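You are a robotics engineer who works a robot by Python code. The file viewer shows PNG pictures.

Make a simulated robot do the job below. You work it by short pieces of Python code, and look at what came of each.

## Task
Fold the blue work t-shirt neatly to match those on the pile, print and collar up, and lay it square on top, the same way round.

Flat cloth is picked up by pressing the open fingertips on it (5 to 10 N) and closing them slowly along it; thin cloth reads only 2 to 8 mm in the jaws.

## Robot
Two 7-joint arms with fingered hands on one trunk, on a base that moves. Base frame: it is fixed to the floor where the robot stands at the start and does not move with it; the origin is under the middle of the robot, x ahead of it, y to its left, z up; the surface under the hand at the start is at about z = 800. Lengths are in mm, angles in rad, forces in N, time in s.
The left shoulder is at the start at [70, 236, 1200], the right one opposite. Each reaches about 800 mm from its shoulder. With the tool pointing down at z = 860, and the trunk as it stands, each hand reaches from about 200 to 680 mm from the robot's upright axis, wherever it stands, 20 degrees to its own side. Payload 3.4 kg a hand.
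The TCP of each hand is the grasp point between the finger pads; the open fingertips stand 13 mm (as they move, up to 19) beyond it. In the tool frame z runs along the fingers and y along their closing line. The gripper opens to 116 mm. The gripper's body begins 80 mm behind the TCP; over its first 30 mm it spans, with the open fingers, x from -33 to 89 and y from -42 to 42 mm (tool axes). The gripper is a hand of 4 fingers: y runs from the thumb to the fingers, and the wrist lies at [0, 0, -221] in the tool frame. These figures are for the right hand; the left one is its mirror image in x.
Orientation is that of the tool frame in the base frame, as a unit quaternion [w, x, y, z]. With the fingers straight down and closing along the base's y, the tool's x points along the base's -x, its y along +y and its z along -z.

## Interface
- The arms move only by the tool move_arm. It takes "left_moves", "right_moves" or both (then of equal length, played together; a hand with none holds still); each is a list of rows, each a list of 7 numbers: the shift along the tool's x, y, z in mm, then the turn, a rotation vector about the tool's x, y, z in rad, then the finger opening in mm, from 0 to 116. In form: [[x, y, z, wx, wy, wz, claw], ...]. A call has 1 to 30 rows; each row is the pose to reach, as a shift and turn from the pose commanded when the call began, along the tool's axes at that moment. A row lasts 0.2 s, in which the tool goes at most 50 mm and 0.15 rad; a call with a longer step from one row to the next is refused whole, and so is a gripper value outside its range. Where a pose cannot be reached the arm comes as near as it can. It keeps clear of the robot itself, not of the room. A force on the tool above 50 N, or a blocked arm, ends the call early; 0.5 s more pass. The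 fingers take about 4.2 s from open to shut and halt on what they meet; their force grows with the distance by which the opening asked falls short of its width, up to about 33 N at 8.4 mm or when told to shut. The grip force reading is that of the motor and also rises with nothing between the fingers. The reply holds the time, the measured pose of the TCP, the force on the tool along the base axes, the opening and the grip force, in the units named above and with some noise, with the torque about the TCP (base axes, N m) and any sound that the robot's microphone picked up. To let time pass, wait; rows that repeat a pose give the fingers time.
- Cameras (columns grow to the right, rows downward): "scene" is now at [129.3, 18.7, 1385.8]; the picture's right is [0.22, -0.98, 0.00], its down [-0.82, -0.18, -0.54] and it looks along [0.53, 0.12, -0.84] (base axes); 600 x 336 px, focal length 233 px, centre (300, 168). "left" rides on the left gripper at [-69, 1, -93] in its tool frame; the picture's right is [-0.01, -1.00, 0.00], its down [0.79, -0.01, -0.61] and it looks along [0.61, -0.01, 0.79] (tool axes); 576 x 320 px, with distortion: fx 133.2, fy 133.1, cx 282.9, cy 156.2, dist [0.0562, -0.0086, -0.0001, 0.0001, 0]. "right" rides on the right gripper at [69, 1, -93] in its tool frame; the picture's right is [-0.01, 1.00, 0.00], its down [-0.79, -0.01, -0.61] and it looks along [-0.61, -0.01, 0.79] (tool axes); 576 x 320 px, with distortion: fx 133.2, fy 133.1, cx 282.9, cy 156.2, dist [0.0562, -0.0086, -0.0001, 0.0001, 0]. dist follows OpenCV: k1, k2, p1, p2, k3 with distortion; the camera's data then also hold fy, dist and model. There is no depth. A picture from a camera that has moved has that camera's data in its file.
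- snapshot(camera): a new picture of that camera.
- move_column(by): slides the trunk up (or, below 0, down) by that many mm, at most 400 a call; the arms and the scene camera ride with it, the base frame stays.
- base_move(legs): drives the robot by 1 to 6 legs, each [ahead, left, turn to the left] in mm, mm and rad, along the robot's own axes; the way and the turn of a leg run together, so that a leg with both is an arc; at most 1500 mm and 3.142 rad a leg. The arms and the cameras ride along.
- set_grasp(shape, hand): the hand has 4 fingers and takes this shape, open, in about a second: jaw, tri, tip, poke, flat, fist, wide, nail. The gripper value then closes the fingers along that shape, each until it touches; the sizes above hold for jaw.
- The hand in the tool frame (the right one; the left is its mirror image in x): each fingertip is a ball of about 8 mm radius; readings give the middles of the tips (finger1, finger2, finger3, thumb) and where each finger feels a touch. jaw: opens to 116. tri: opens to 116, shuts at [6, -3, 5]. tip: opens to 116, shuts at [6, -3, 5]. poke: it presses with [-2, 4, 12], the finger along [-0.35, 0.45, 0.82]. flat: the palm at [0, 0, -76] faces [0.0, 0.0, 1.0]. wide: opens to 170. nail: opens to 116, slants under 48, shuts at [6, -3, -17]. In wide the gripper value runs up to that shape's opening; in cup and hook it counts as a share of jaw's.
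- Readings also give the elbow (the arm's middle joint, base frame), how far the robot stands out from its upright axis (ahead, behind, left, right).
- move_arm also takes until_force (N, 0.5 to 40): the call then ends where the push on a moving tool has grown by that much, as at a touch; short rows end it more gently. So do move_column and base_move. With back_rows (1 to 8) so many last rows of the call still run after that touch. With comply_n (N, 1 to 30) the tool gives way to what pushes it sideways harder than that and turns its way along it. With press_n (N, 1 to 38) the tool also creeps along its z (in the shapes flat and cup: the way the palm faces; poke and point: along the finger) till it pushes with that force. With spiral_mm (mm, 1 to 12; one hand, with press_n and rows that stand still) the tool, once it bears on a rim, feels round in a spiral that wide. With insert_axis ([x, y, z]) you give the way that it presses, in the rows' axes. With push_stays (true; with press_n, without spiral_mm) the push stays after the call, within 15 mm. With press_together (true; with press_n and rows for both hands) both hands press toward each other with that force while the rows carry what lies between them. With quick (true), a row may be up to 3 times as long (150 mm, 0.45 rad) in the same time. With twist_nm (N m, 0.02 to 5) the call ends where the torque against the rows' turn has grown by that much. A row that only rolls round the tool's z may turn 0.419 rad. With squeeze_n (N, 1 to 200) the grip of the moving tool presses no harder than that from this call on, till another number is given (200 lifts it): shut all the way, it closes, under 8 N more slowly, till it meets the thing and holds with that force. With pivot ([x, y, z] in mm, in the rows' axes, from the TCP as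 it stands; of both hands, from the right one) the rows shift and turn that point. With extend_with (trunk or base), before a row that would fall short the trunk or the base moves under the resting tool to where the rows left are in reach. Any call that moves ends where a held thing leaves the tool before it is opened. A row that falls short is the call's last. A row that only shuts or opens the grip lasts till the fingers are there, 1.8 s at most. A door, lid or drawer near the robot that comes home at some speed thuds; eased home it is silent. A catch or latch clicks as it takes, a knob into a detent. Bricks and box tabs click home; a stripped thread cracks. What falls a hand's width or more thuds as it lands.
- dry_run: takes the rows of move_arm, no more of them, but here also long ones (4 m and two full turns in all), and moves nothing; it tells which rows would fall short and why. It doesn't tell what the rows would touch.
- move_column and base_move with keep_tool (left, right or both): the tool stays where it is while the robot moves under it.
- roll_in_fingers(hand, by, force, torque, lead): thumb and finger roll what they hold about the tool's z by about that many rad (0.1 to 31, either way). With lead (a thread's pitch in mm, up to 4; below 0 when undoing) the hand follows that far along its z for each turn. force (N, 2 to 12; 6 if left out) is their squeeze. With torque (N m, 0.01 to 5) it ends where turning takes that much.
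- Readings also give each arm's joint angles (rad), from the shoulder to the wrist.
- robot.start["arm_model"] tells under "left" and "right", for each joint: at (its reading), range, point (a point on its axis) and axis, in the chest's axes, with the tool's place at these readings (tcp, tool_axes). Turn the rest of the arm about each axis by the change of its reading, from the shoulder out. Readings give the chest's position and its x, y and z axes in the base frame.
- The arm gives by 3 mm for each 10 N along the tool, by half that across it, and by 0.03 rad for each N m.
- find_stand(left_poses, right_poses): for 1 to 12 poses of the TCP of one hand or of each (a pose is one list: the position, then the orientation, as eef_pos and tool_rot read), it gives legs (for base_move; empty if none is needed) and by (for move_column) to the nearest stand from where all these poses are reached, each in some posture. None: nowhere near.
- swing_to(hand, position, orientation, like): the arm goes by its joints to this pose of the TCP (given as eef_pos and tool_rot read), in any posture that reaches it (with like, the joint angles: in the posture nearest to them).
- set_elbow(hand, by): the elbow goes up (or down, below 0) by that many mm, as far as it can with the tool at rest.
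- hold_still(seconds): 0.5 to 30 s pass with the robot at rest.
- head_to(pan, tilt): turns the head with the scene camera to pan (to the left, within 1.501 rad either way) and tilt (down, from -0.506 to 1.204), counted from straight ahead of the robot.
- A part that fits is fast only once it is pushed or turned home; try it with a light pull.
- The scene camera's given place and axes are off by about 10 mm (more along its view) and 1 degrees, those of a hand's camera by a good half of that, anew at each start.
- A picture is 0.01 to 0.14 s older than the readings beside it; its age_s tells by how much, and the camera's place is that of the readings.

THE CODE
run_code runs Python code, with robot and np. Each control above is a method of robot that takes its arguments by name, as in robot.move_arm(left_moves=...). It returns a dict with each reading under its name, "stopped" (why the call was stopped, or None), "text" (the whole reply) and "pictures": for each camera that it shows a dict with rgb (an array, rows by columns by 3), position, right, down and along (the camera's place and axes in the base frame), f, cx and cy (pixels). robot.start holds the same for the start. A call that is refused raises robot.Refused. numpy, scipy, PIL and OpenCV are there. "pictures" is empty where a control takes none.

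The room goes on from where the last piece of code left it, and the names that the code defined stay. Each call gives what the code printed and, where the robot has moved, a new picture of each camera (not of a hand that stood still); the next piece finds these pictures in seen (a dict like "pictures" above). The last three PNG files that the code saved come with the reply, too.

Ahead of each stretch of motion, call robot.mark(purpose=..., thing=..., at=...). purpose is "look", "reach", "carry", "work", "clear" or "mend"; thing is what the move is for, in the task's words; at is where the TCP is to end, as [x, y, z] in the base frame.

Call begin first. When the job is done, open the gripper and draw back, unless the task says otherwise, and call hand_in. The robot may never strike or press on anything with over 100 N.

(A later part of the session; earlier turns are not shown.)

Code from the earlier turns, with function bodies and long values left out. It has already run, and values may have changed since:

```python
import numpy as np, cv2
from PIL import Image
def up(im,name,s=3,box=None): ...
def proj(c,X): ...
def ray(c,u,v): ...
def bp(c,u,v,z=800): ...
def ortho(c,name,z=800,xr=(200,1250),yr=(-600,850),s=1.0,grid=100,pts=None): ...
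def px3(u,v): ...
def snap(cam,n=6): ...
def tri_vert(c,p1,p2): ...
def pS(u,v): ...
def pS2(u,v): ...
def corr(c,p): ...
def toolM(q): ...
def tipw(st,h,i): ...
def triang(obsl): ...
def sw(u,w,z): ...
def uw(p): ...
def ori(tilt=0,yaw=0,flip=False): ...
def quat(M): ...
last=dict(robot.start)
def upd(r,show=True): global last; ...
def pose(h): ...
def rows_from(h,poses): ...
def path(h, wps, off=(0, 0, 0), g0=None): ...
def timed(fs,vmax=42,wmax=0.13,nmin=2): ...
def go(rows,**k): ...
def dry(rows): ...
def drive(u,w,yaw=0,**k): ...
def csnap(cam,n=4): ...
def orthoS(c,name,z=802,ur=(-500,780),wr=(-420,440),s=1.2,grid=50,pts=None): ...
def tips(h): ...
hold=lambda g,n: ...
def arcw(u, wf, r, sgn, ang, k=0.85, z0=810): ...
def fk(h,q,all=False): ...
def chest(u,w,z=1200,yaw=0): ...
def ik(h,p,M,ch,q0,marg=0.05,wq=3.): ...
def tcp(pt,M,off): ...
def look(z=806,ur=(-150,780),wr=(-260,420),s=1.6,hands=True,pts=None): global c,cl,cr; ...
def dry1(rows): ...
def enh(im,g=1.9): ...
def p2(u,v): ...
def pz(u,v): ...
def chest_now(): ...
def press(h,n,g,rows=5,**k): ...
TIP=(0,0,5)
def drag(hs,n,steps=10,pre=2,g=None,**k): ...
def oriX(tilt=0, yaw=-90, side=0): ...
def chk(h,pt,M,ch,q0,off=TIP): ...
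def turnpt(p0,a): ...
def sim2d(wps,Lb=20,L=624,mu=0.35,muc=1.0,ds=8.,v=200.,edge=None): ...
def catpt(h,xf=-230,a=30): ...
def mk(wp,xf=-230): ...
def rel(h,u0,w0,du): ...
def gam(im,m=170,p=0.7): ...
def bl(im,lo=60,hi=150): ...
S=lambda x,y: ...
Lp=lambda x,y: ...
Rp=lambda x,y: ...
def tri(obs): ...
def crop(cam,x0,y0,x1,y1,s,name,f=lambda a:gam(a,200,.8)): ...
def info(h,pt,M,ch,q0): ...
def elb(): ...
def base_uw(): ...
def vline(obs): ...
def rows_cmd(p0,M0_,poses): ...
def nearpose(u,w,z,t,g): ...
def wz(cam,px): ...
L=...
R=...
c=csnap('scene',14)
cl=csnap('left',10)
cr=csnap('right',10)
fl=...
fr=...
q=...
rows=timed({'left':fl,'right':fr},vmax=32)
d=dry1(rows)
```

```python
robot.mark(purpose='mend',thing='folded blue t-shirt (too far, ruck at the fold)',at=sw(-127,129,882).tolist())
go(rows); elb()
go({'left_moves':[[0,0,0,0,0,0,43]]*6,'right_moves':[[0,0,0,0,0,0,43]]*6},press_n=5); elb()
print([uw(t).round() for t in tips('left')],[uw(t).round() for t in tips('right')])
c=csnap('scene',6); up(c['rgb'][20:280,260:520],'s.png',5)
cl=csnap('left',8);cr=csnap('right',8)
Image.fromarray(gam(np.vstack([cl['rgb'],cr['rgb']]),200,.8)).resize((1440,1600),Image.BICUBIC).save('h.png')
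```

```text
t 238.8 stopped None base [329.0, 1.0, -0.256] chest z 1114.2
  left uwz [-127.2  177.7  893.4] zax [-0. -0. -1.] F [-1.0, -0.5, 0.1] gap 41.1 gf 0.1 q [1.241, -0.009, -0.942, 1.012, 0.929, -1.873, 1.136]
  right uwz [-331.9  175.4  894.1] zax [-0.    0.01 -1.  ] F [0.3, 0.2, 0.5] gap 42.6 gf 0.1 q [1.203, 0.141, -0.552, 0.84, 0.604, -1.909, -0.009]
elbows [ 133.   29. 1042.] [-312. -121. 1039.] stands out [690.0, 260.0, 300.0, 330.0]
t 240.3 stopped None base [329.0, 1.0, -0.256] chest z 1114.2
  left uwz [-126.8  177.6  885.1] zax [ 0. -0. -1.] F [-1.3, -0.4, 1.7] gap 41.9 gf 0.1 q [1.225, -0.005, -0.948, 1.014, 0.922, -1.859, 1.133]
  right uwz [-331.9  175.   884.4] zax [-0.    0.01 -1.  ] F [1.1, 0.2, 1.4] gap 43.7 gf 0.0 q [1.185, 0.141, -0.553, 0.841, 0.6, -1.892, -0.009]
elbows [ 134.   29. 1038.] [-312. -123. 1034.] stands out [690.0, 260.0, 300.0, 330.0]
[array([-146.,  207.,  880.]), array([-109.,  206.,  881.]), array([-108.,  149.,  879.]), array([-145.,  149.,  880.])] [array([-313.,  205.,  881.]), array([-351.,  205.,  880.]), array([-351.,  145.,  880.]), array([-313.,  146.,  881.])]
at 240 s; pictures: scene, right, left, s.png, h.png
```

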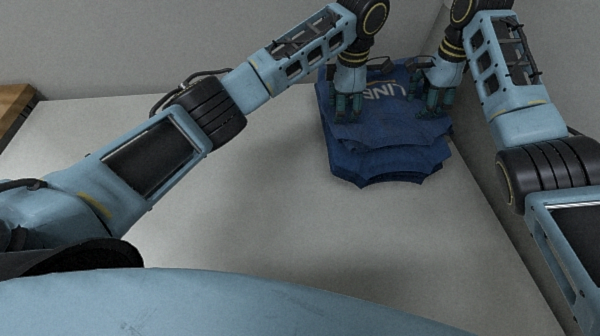

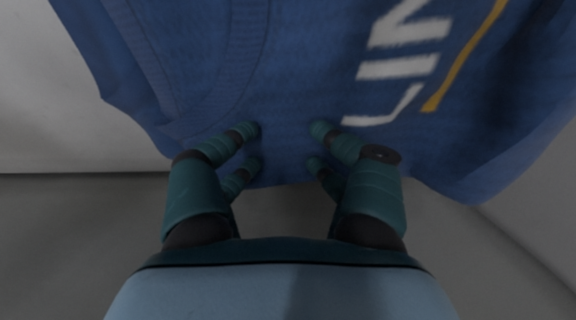

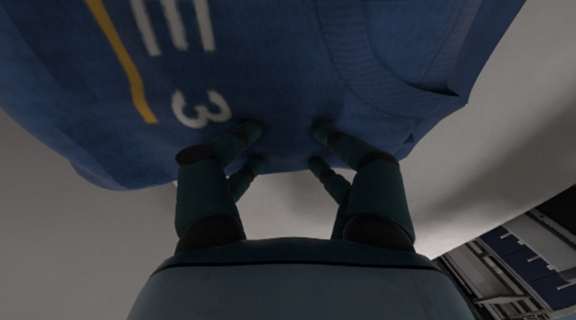

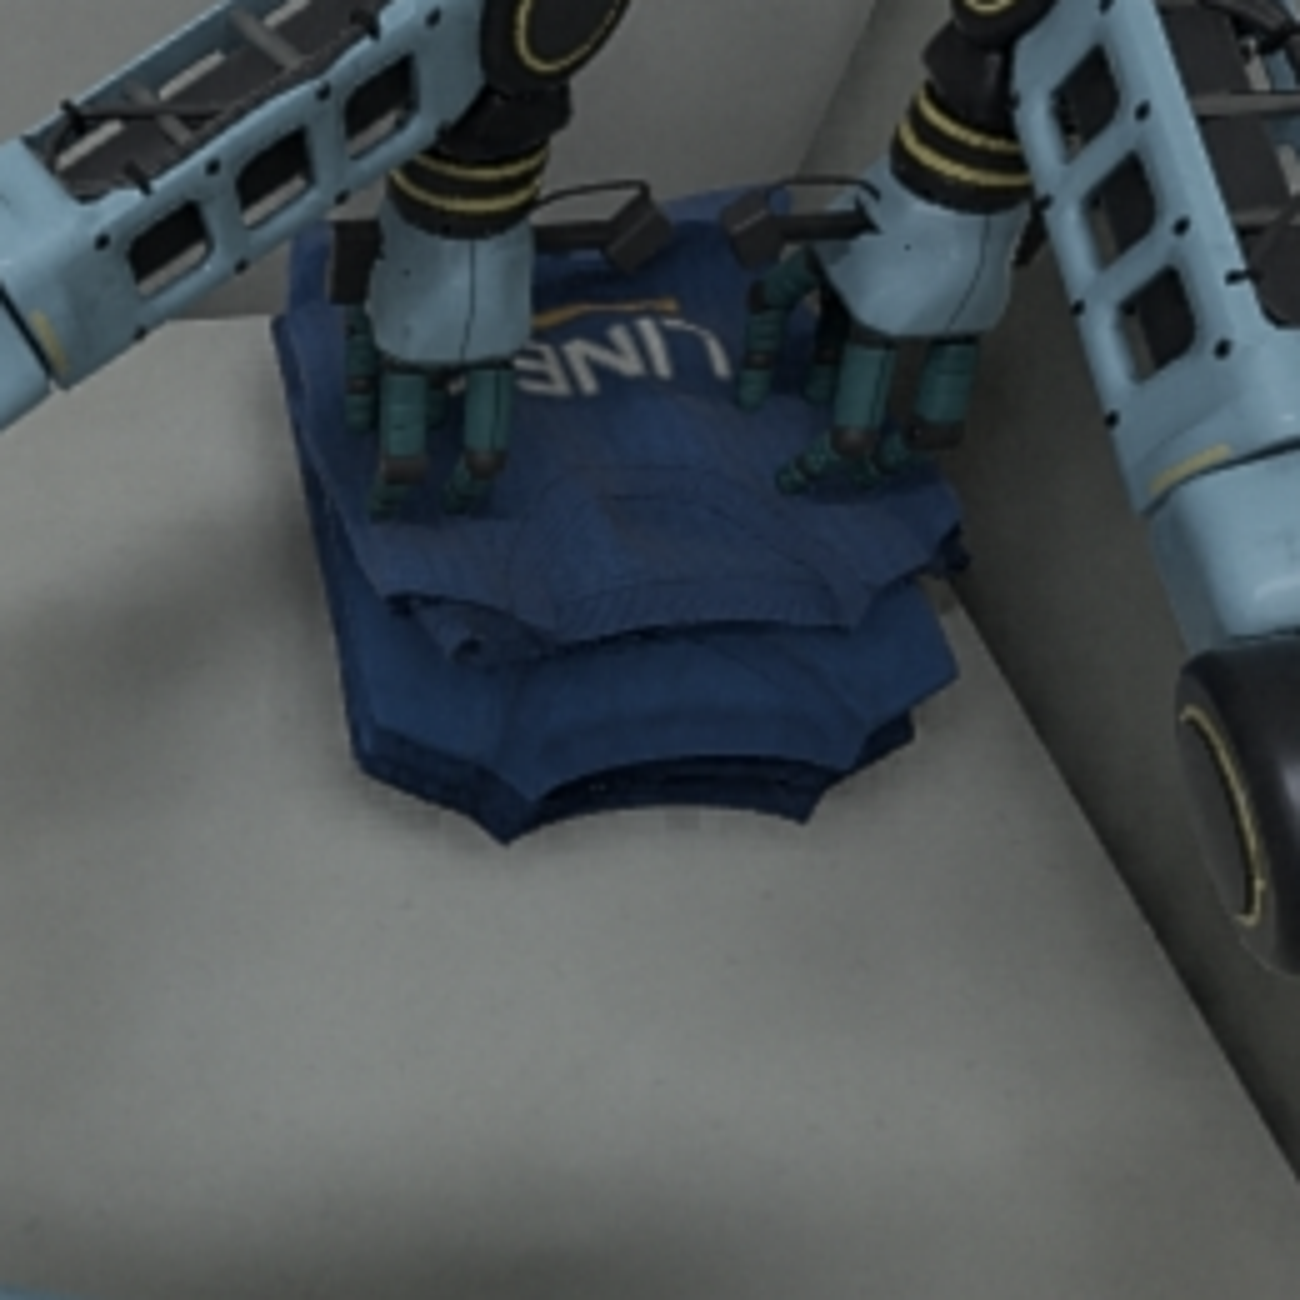

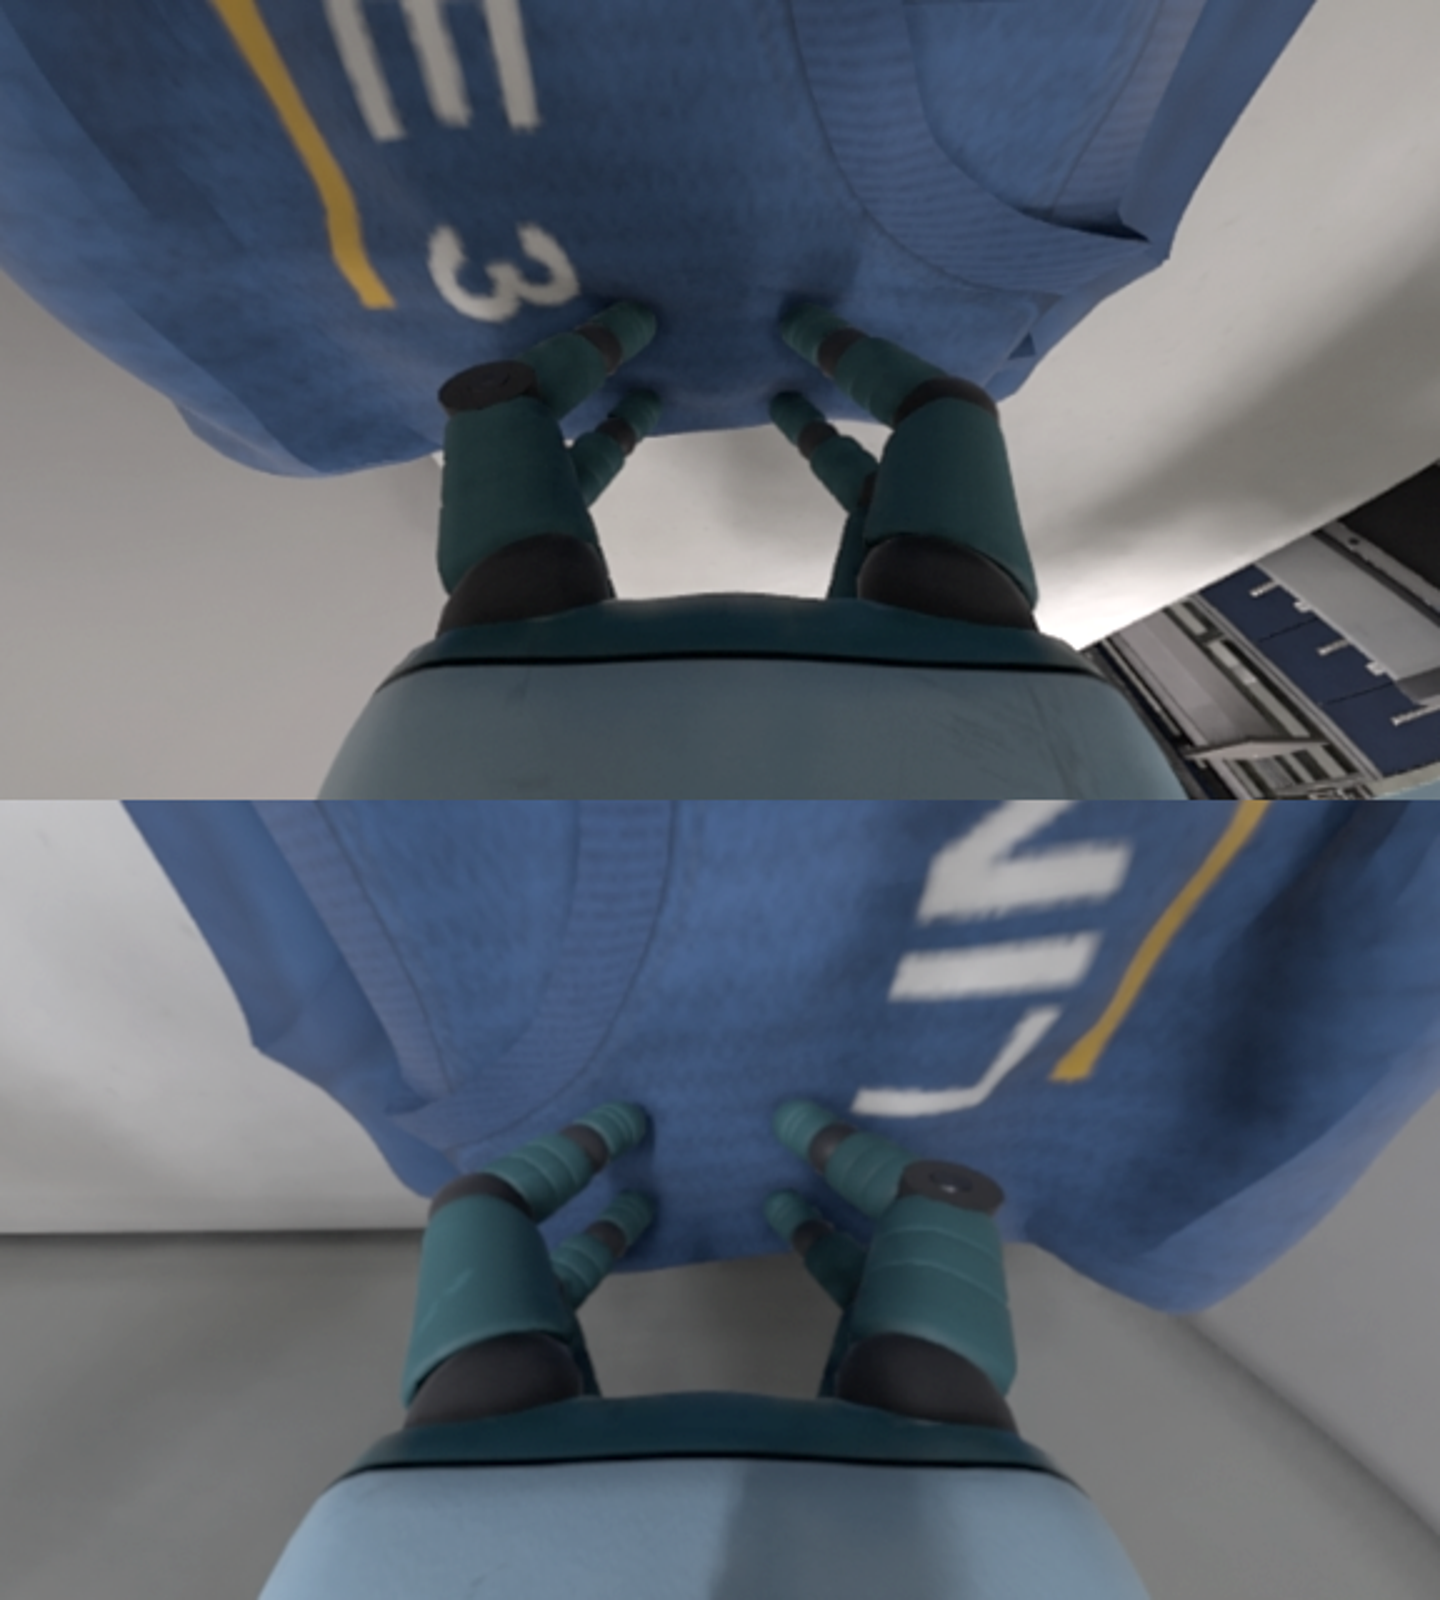

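```python
look(z=860,ur=(-480,120),wr=(-120,420),s=1.8)
print(base_uw(), elb())
```

```text
elbows [ 134.   29. 1038.] [-312. -123. 1034.] stands out [690.0, 260.0, 300.0, 330.0]
(np.float64(40.176375923670555), np.float64(-355.0490935316409), np.float64(-18.717719555349074)) None
at 240 s; pictures: s.png, o1.png, h.png
```

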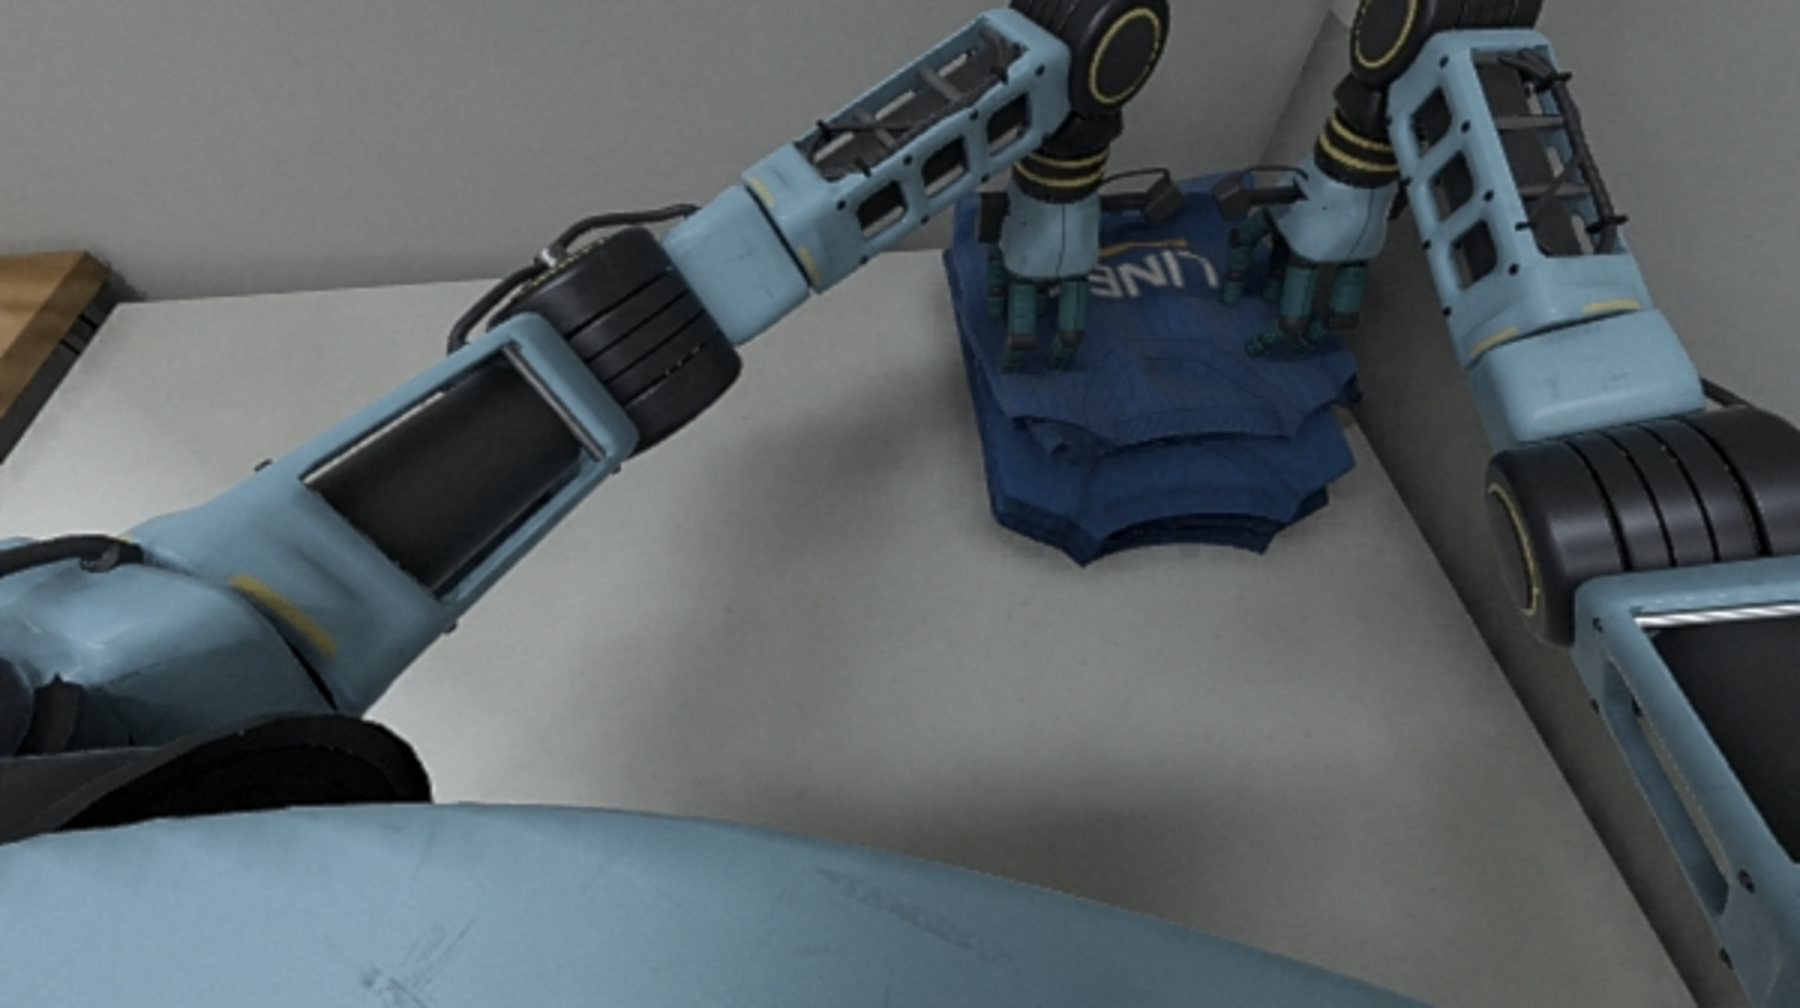

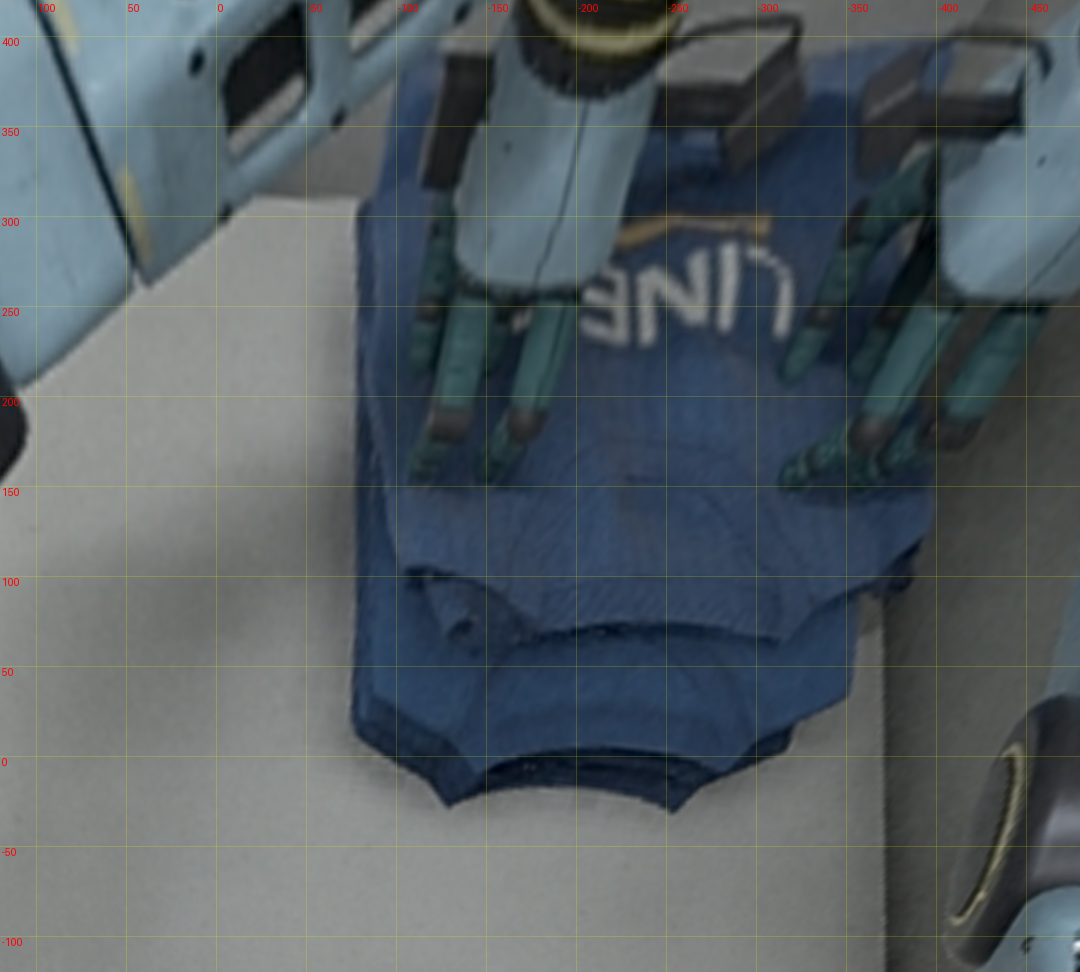

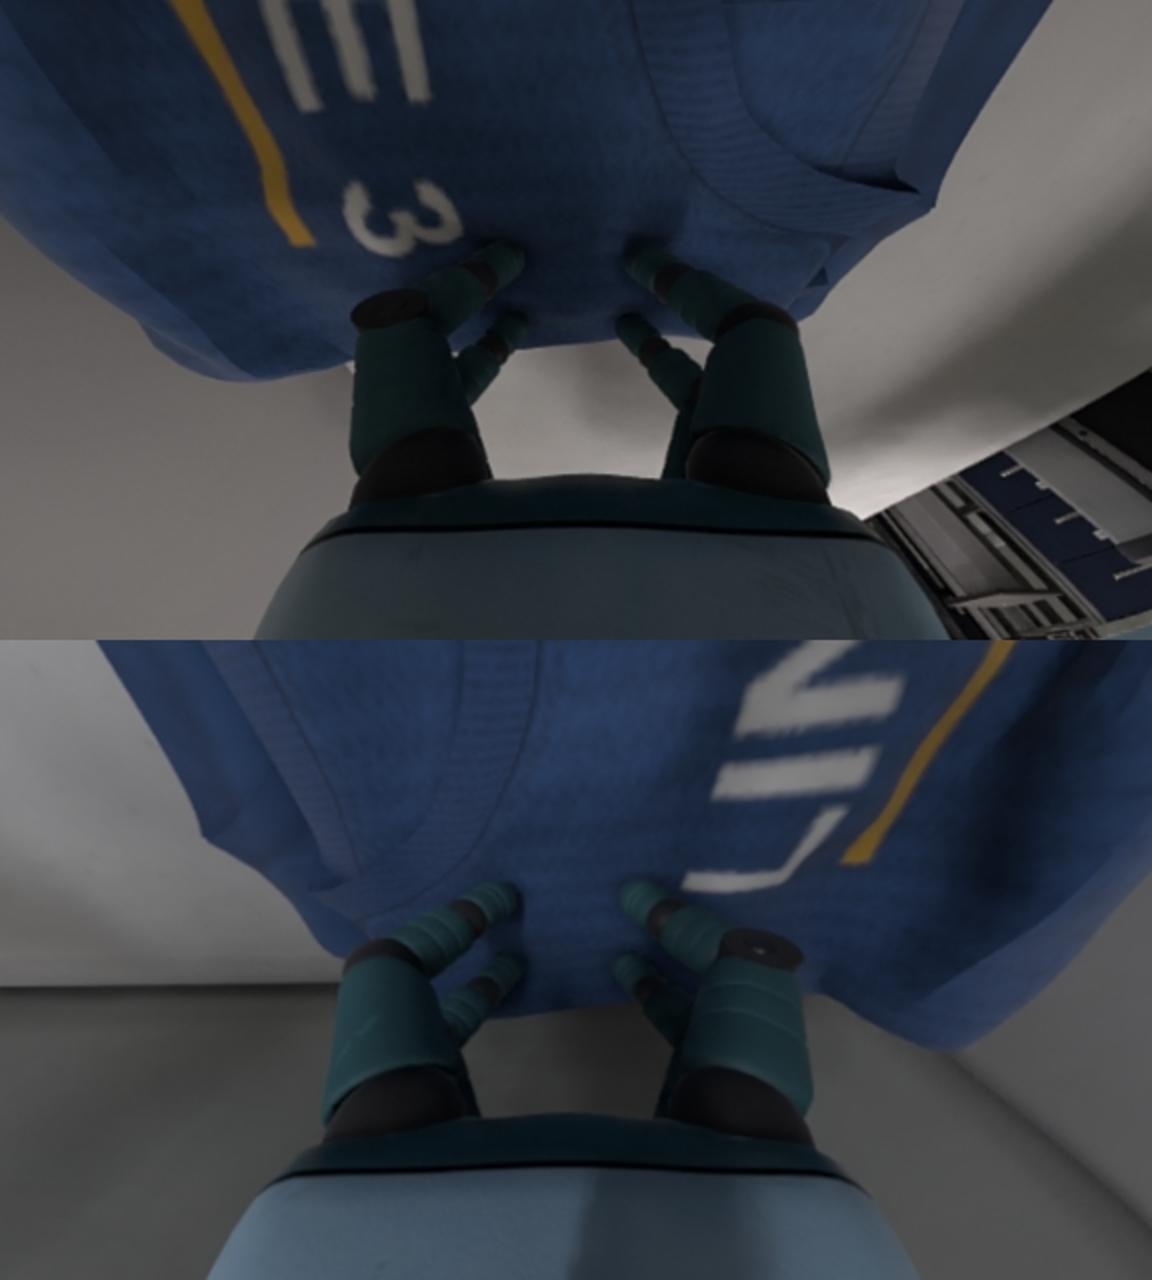

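```python
robot.mark(purpose='mend',thing='blue work t-shirt',at=sw(-127,178,880).tolist())
r=go({'left_moves':[[0,0,0,0,0,0,43]]*6,'right_moves':[[0,0,0,0,0,0,44]]*6},press_n=5)
print(r['text'][:300])
for h in ('left','right'):
    print(h,uw(pose(h)[0]),last[h+'_wrist_force'],last.get(h+'_mean force'),last[h+'_finger_gap'])
```

```text
t 242.4 stopped None base [329.0, 1.0, -0.256] chest z 1114.2
  left uwz [-126.7  177.2  882.6] zax [ 0. -0. -1.] F [-1.3, -0.9, 3.2] gap 43.4 gf 0.0 q [1.22, -0.005, -0.949, 1.014, 0.918, -1.852, 1.133]
  right uwz [-332.2  175.2  882.1] zax [-0.    0.01 -1.  ] F [0.5, 0.2, 3.9] gap 41.9 gf 0.1 q [1.183, 0.141, -0.553, 0.834, 0.6, -1.883, -0.012]
clock: 242.4
left_eef_pos: [871.7, -127.9, 882.6]
left_tool_rot: [0.002, 0.683, 0.731, -0.001]
left_wrist_force: [-1.3, -0.9, 3.2]
left_mean force: [-0.95, -0.5, 2.56]
left_moment: [0.05, -0.25, 0.01]
left_finger_gap: 43.4
left_gripper_force: 0.0
left_shape: jaw
left_fingertips: [[-18.4, 30.2, 5.2],
left [-126.7309998  177.1918556  882.6      ] [-1.3, -0.9, 3.2] [-0.95, -0.5, 2.56] 43.4
right [-332.20166067  175.17504574  882.1       ] [0.5, 0.2, 3.9] [0.68, -0.18, 2.86] 41.9
at 242 s; pictures: scene
```

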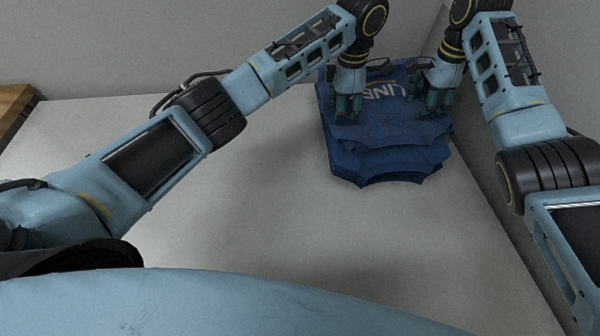

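```python
robot.mark(purpose='mend',thing='blue work t-shirt',at=sw(-127,127,882).tolist())
r=drive(67.5,-395,-21.7)
for h in ('left','right'):
    print(h,uw(pose(h)[0]),last[h+'_wrist_force'],last[h+'_finger_gap'])
print(base_uw()); elb()
look(z=860,ur=(-480,120),wr=(-120,420),s=1.8)
```

```text
leg [-46.935574882291824, 11.842134472689347, -0.052050612976999144]
t 245.3 stopped None base [284.6, 25.5, -0.307] chest z 1114.2
  left uwz [-126.3  129.9  882. ] zax [ 0. -0. -1.] F [0.6, 0.0, 1.4] gap 43.2 gf 0.1 q [1.22, -0.005, -0.949, 1.016, 0.918, -1.852, 1.133]
  right uwz [-331.6  117.3  881.3] zax [-0.    0.01 -1.  ] F [-0.2, 0.4, 2.1] gap 22.9 gf 0.8 q [1.182, 0.141, -0.553, 0.836, 0.599, -1.885, -0.012]
left [-126.29016417  129.90490535  882.        ] [0.6, 0.0, 1.4] 43.2
right [-331.61068067  117.27218965  881.3       ] [-0.2, 0.4, 2.1] 22.9
(np.float64(67.75103261121296), np.float64(-397.60785653720967), np.float64(-21.639804310516272))
elbows [ 142.   -6. 1036.] [-296. -180. 1033.] stands out [680.0, 260.0, 300.0, 330.0]
at 246 s; pictures: scene, right, left, s.png, o1.png, h.png
```

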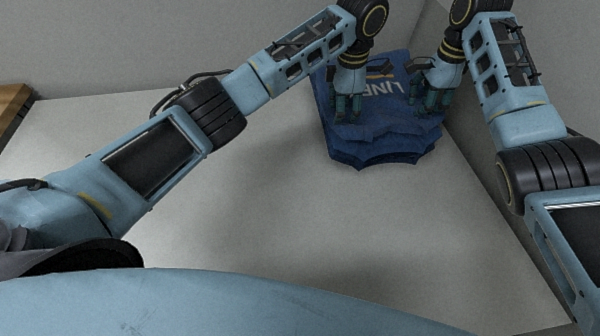

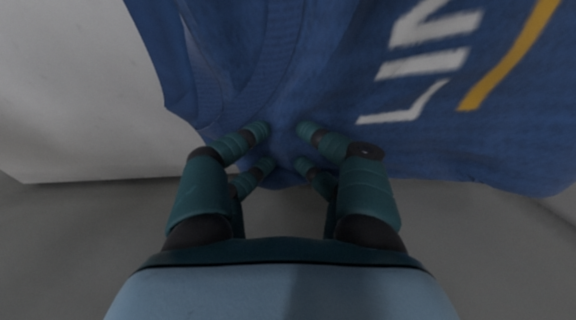

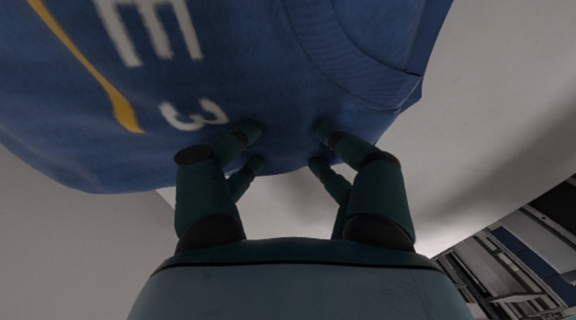

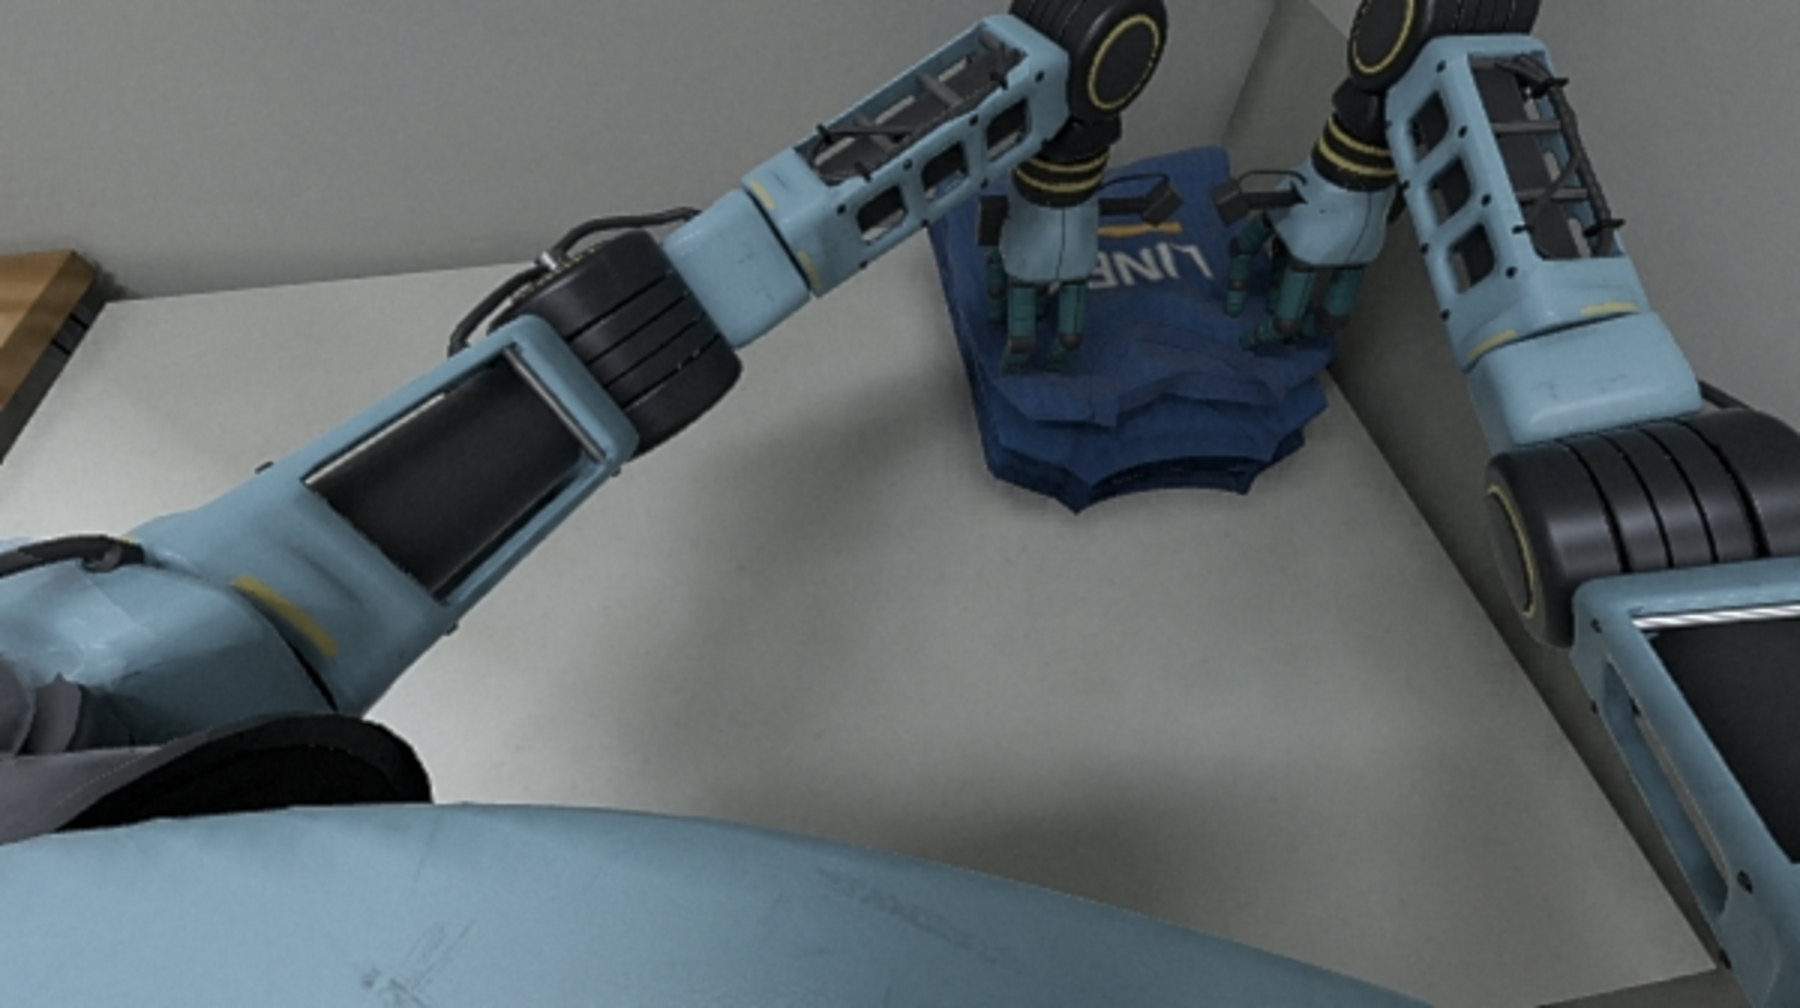

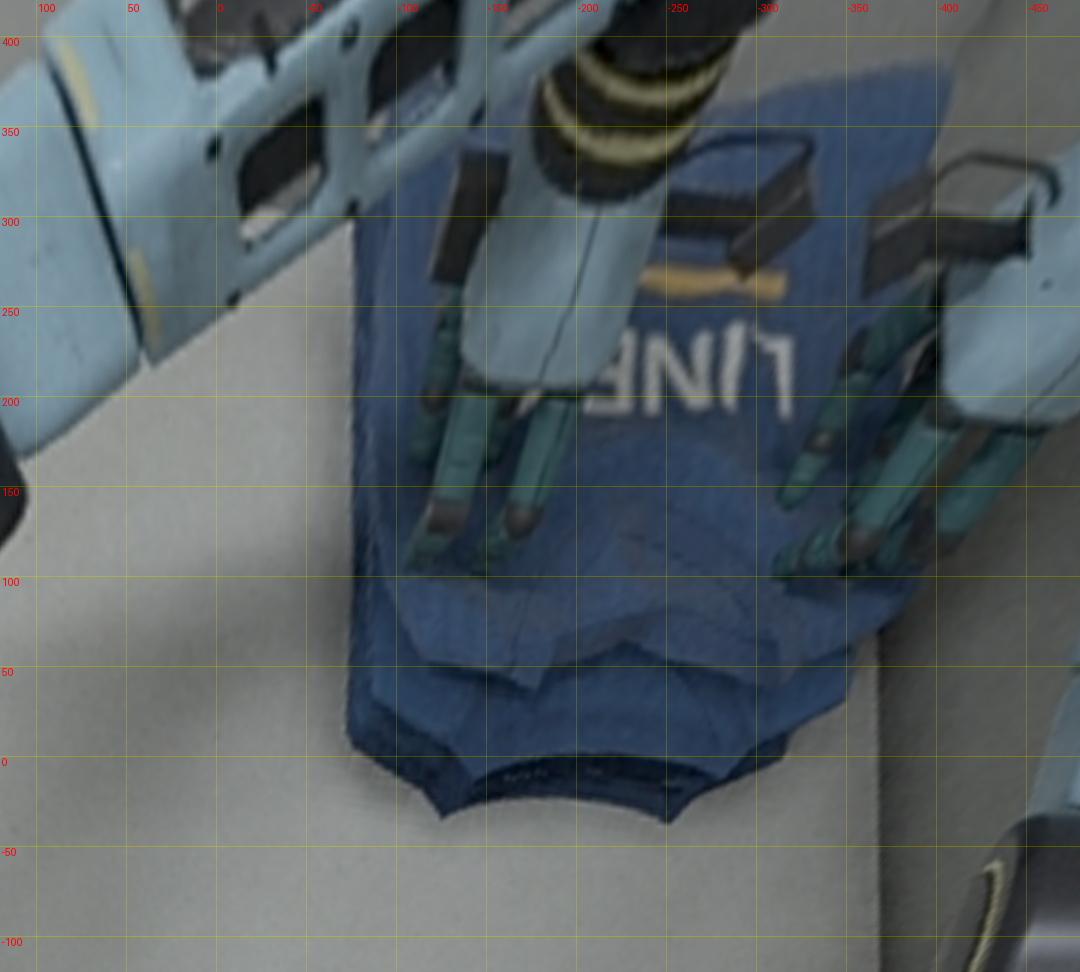

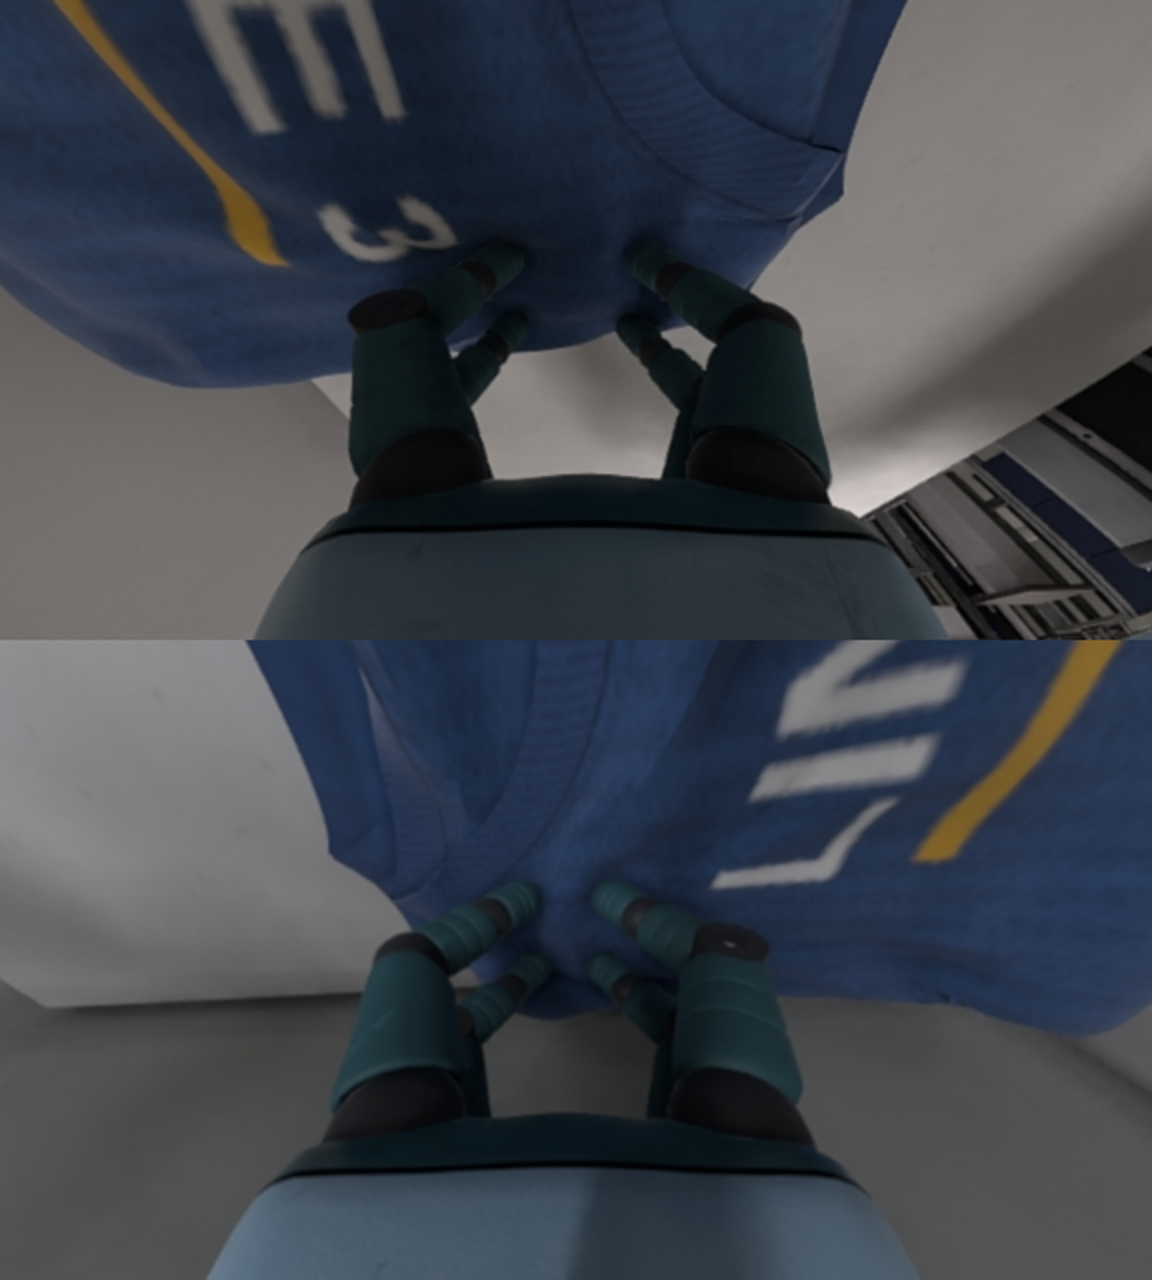

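```python
c=csnap('scene',8)
crop(c,295,35,465,185,8,'c1.png')
print(uw(c['position']))
```

```text
[  37.9070858  -270.14593542 1285.04149629]
at 246 s; pictures: c1.png
```

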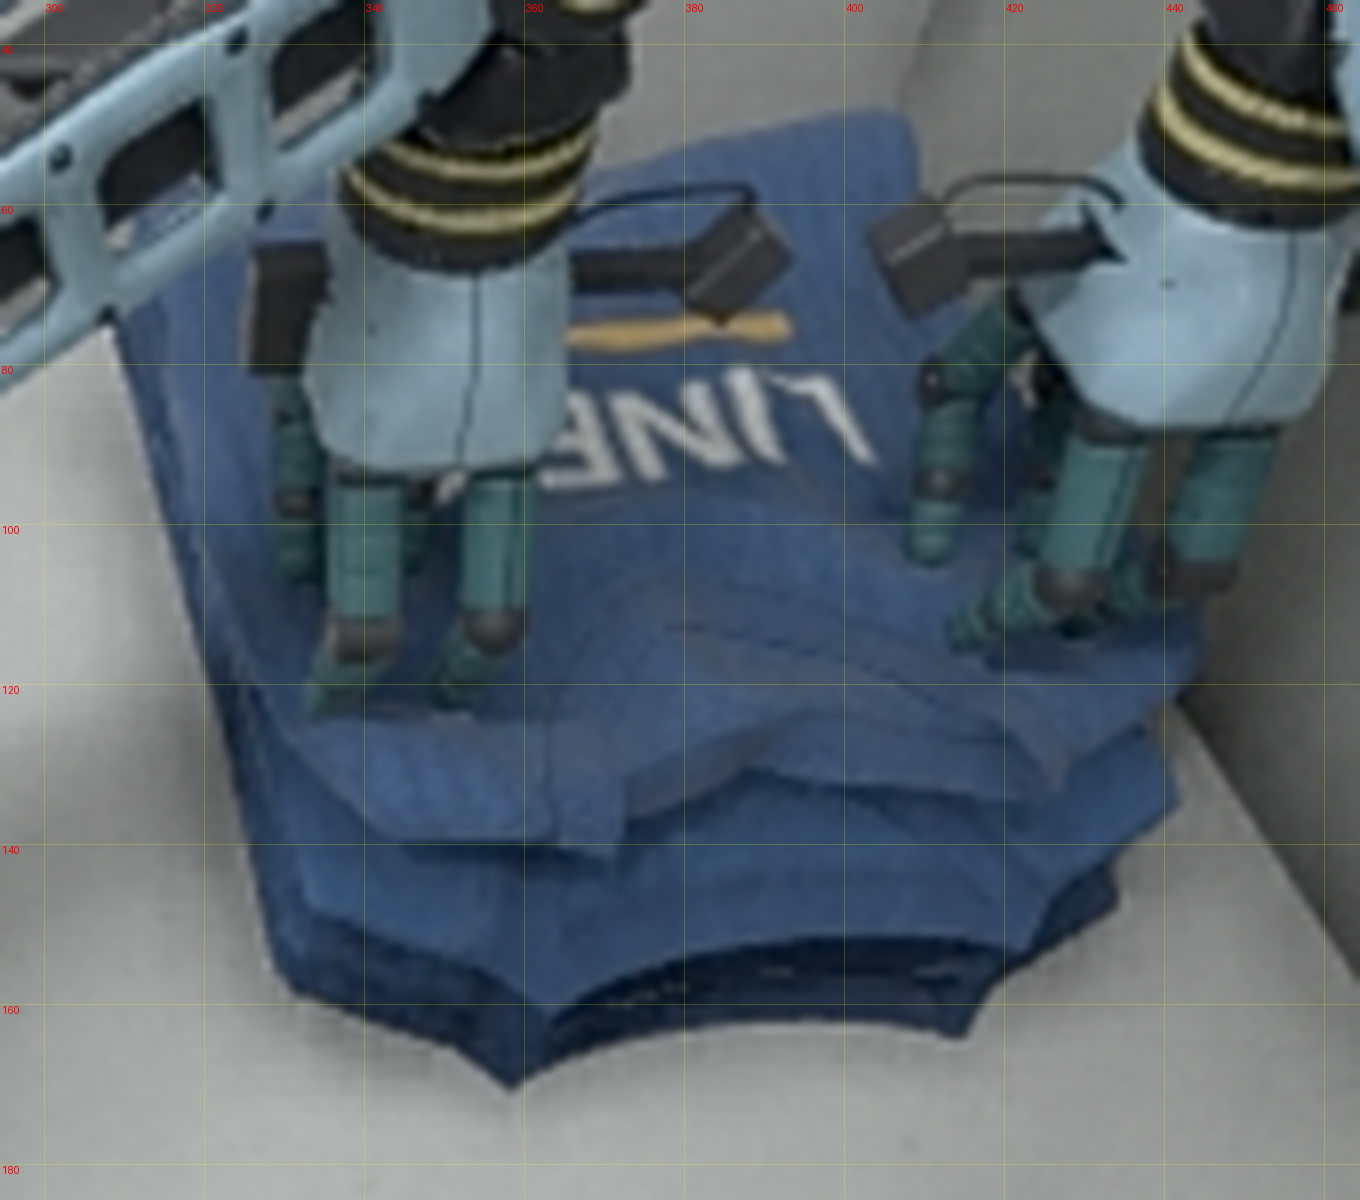

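```python
cl=csnap('left',8);cr=csnap('right',8)
print('neckL',tri([(c,(371,141.5)),(cl,(421.5,76))]))
print('neckR',tri([(c,(426.5,134.5)),(cr,(195,128.5))]))
print('stripeR',tri([(c,(393,75.3)),(cr,(467.5,110))]))
print('L top',tri([(c,(403,92.5)),(cr,(357,120))]))
print('stripeL',wz(cl,(138.5,131.5)))
print('foldR',wz(c,(407,49)),wz(cr,(550,196)))
print('foldR',tri([(c,(407,49)),(cr,(550,196))]))
print('pile neck L',tri([(c,(363,161)),(cl,(421.5,97))]), 'R', tri([(c,(423,153)),(cr,(165,106))]))
crop(cl,0,0,576,240,3,'c2.png',lambda a:gam(a,130,.8));crop(cr,0,0,576,240,3,'c3.png',lambda a:gam(a,150,.8))
```

```text
neckL (array([-176.,   33.,  866.]), [1.4, 1.4])
neckR (array([-314.,   38.,  860.]), [0.5, 0.5])
stripeR (array([-308.,  251.,  871.]), [2.5, 2.5])
L top (array([-314.,  183.,  863.]), [0.6, 0.6])
stripeL ('ang 49.2', [(905, [-162.0, 210.0]), (885, [-152.0, 233.0]), (860, [-141.0, 262.0]), (839, [-131.0, 286.0])])
foldR ('ang 56.7', [(905, [-360.0, 309.0]), (885, [-381.0, 340.0]), (860, [-407.0, 378.0]), (839, [-429.0, 410.0])]) ('ang 70.3', [(905, [-367.0, 318.0]), (885, [-397.0, 373.0]), (860, [-433.0, 443.0]), (839, [-464.0, 502.0])])
foldR (array([-358.,  304.,  909.]), [2.1, 2.1])
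pile neck L (array([-153.,    0.,  839.]), [1.8, 1.8]) R (array([-300.,    3.,  836.]), [0.1, 0.1])
at 246 s; pictures: c2.png, c3.png
```

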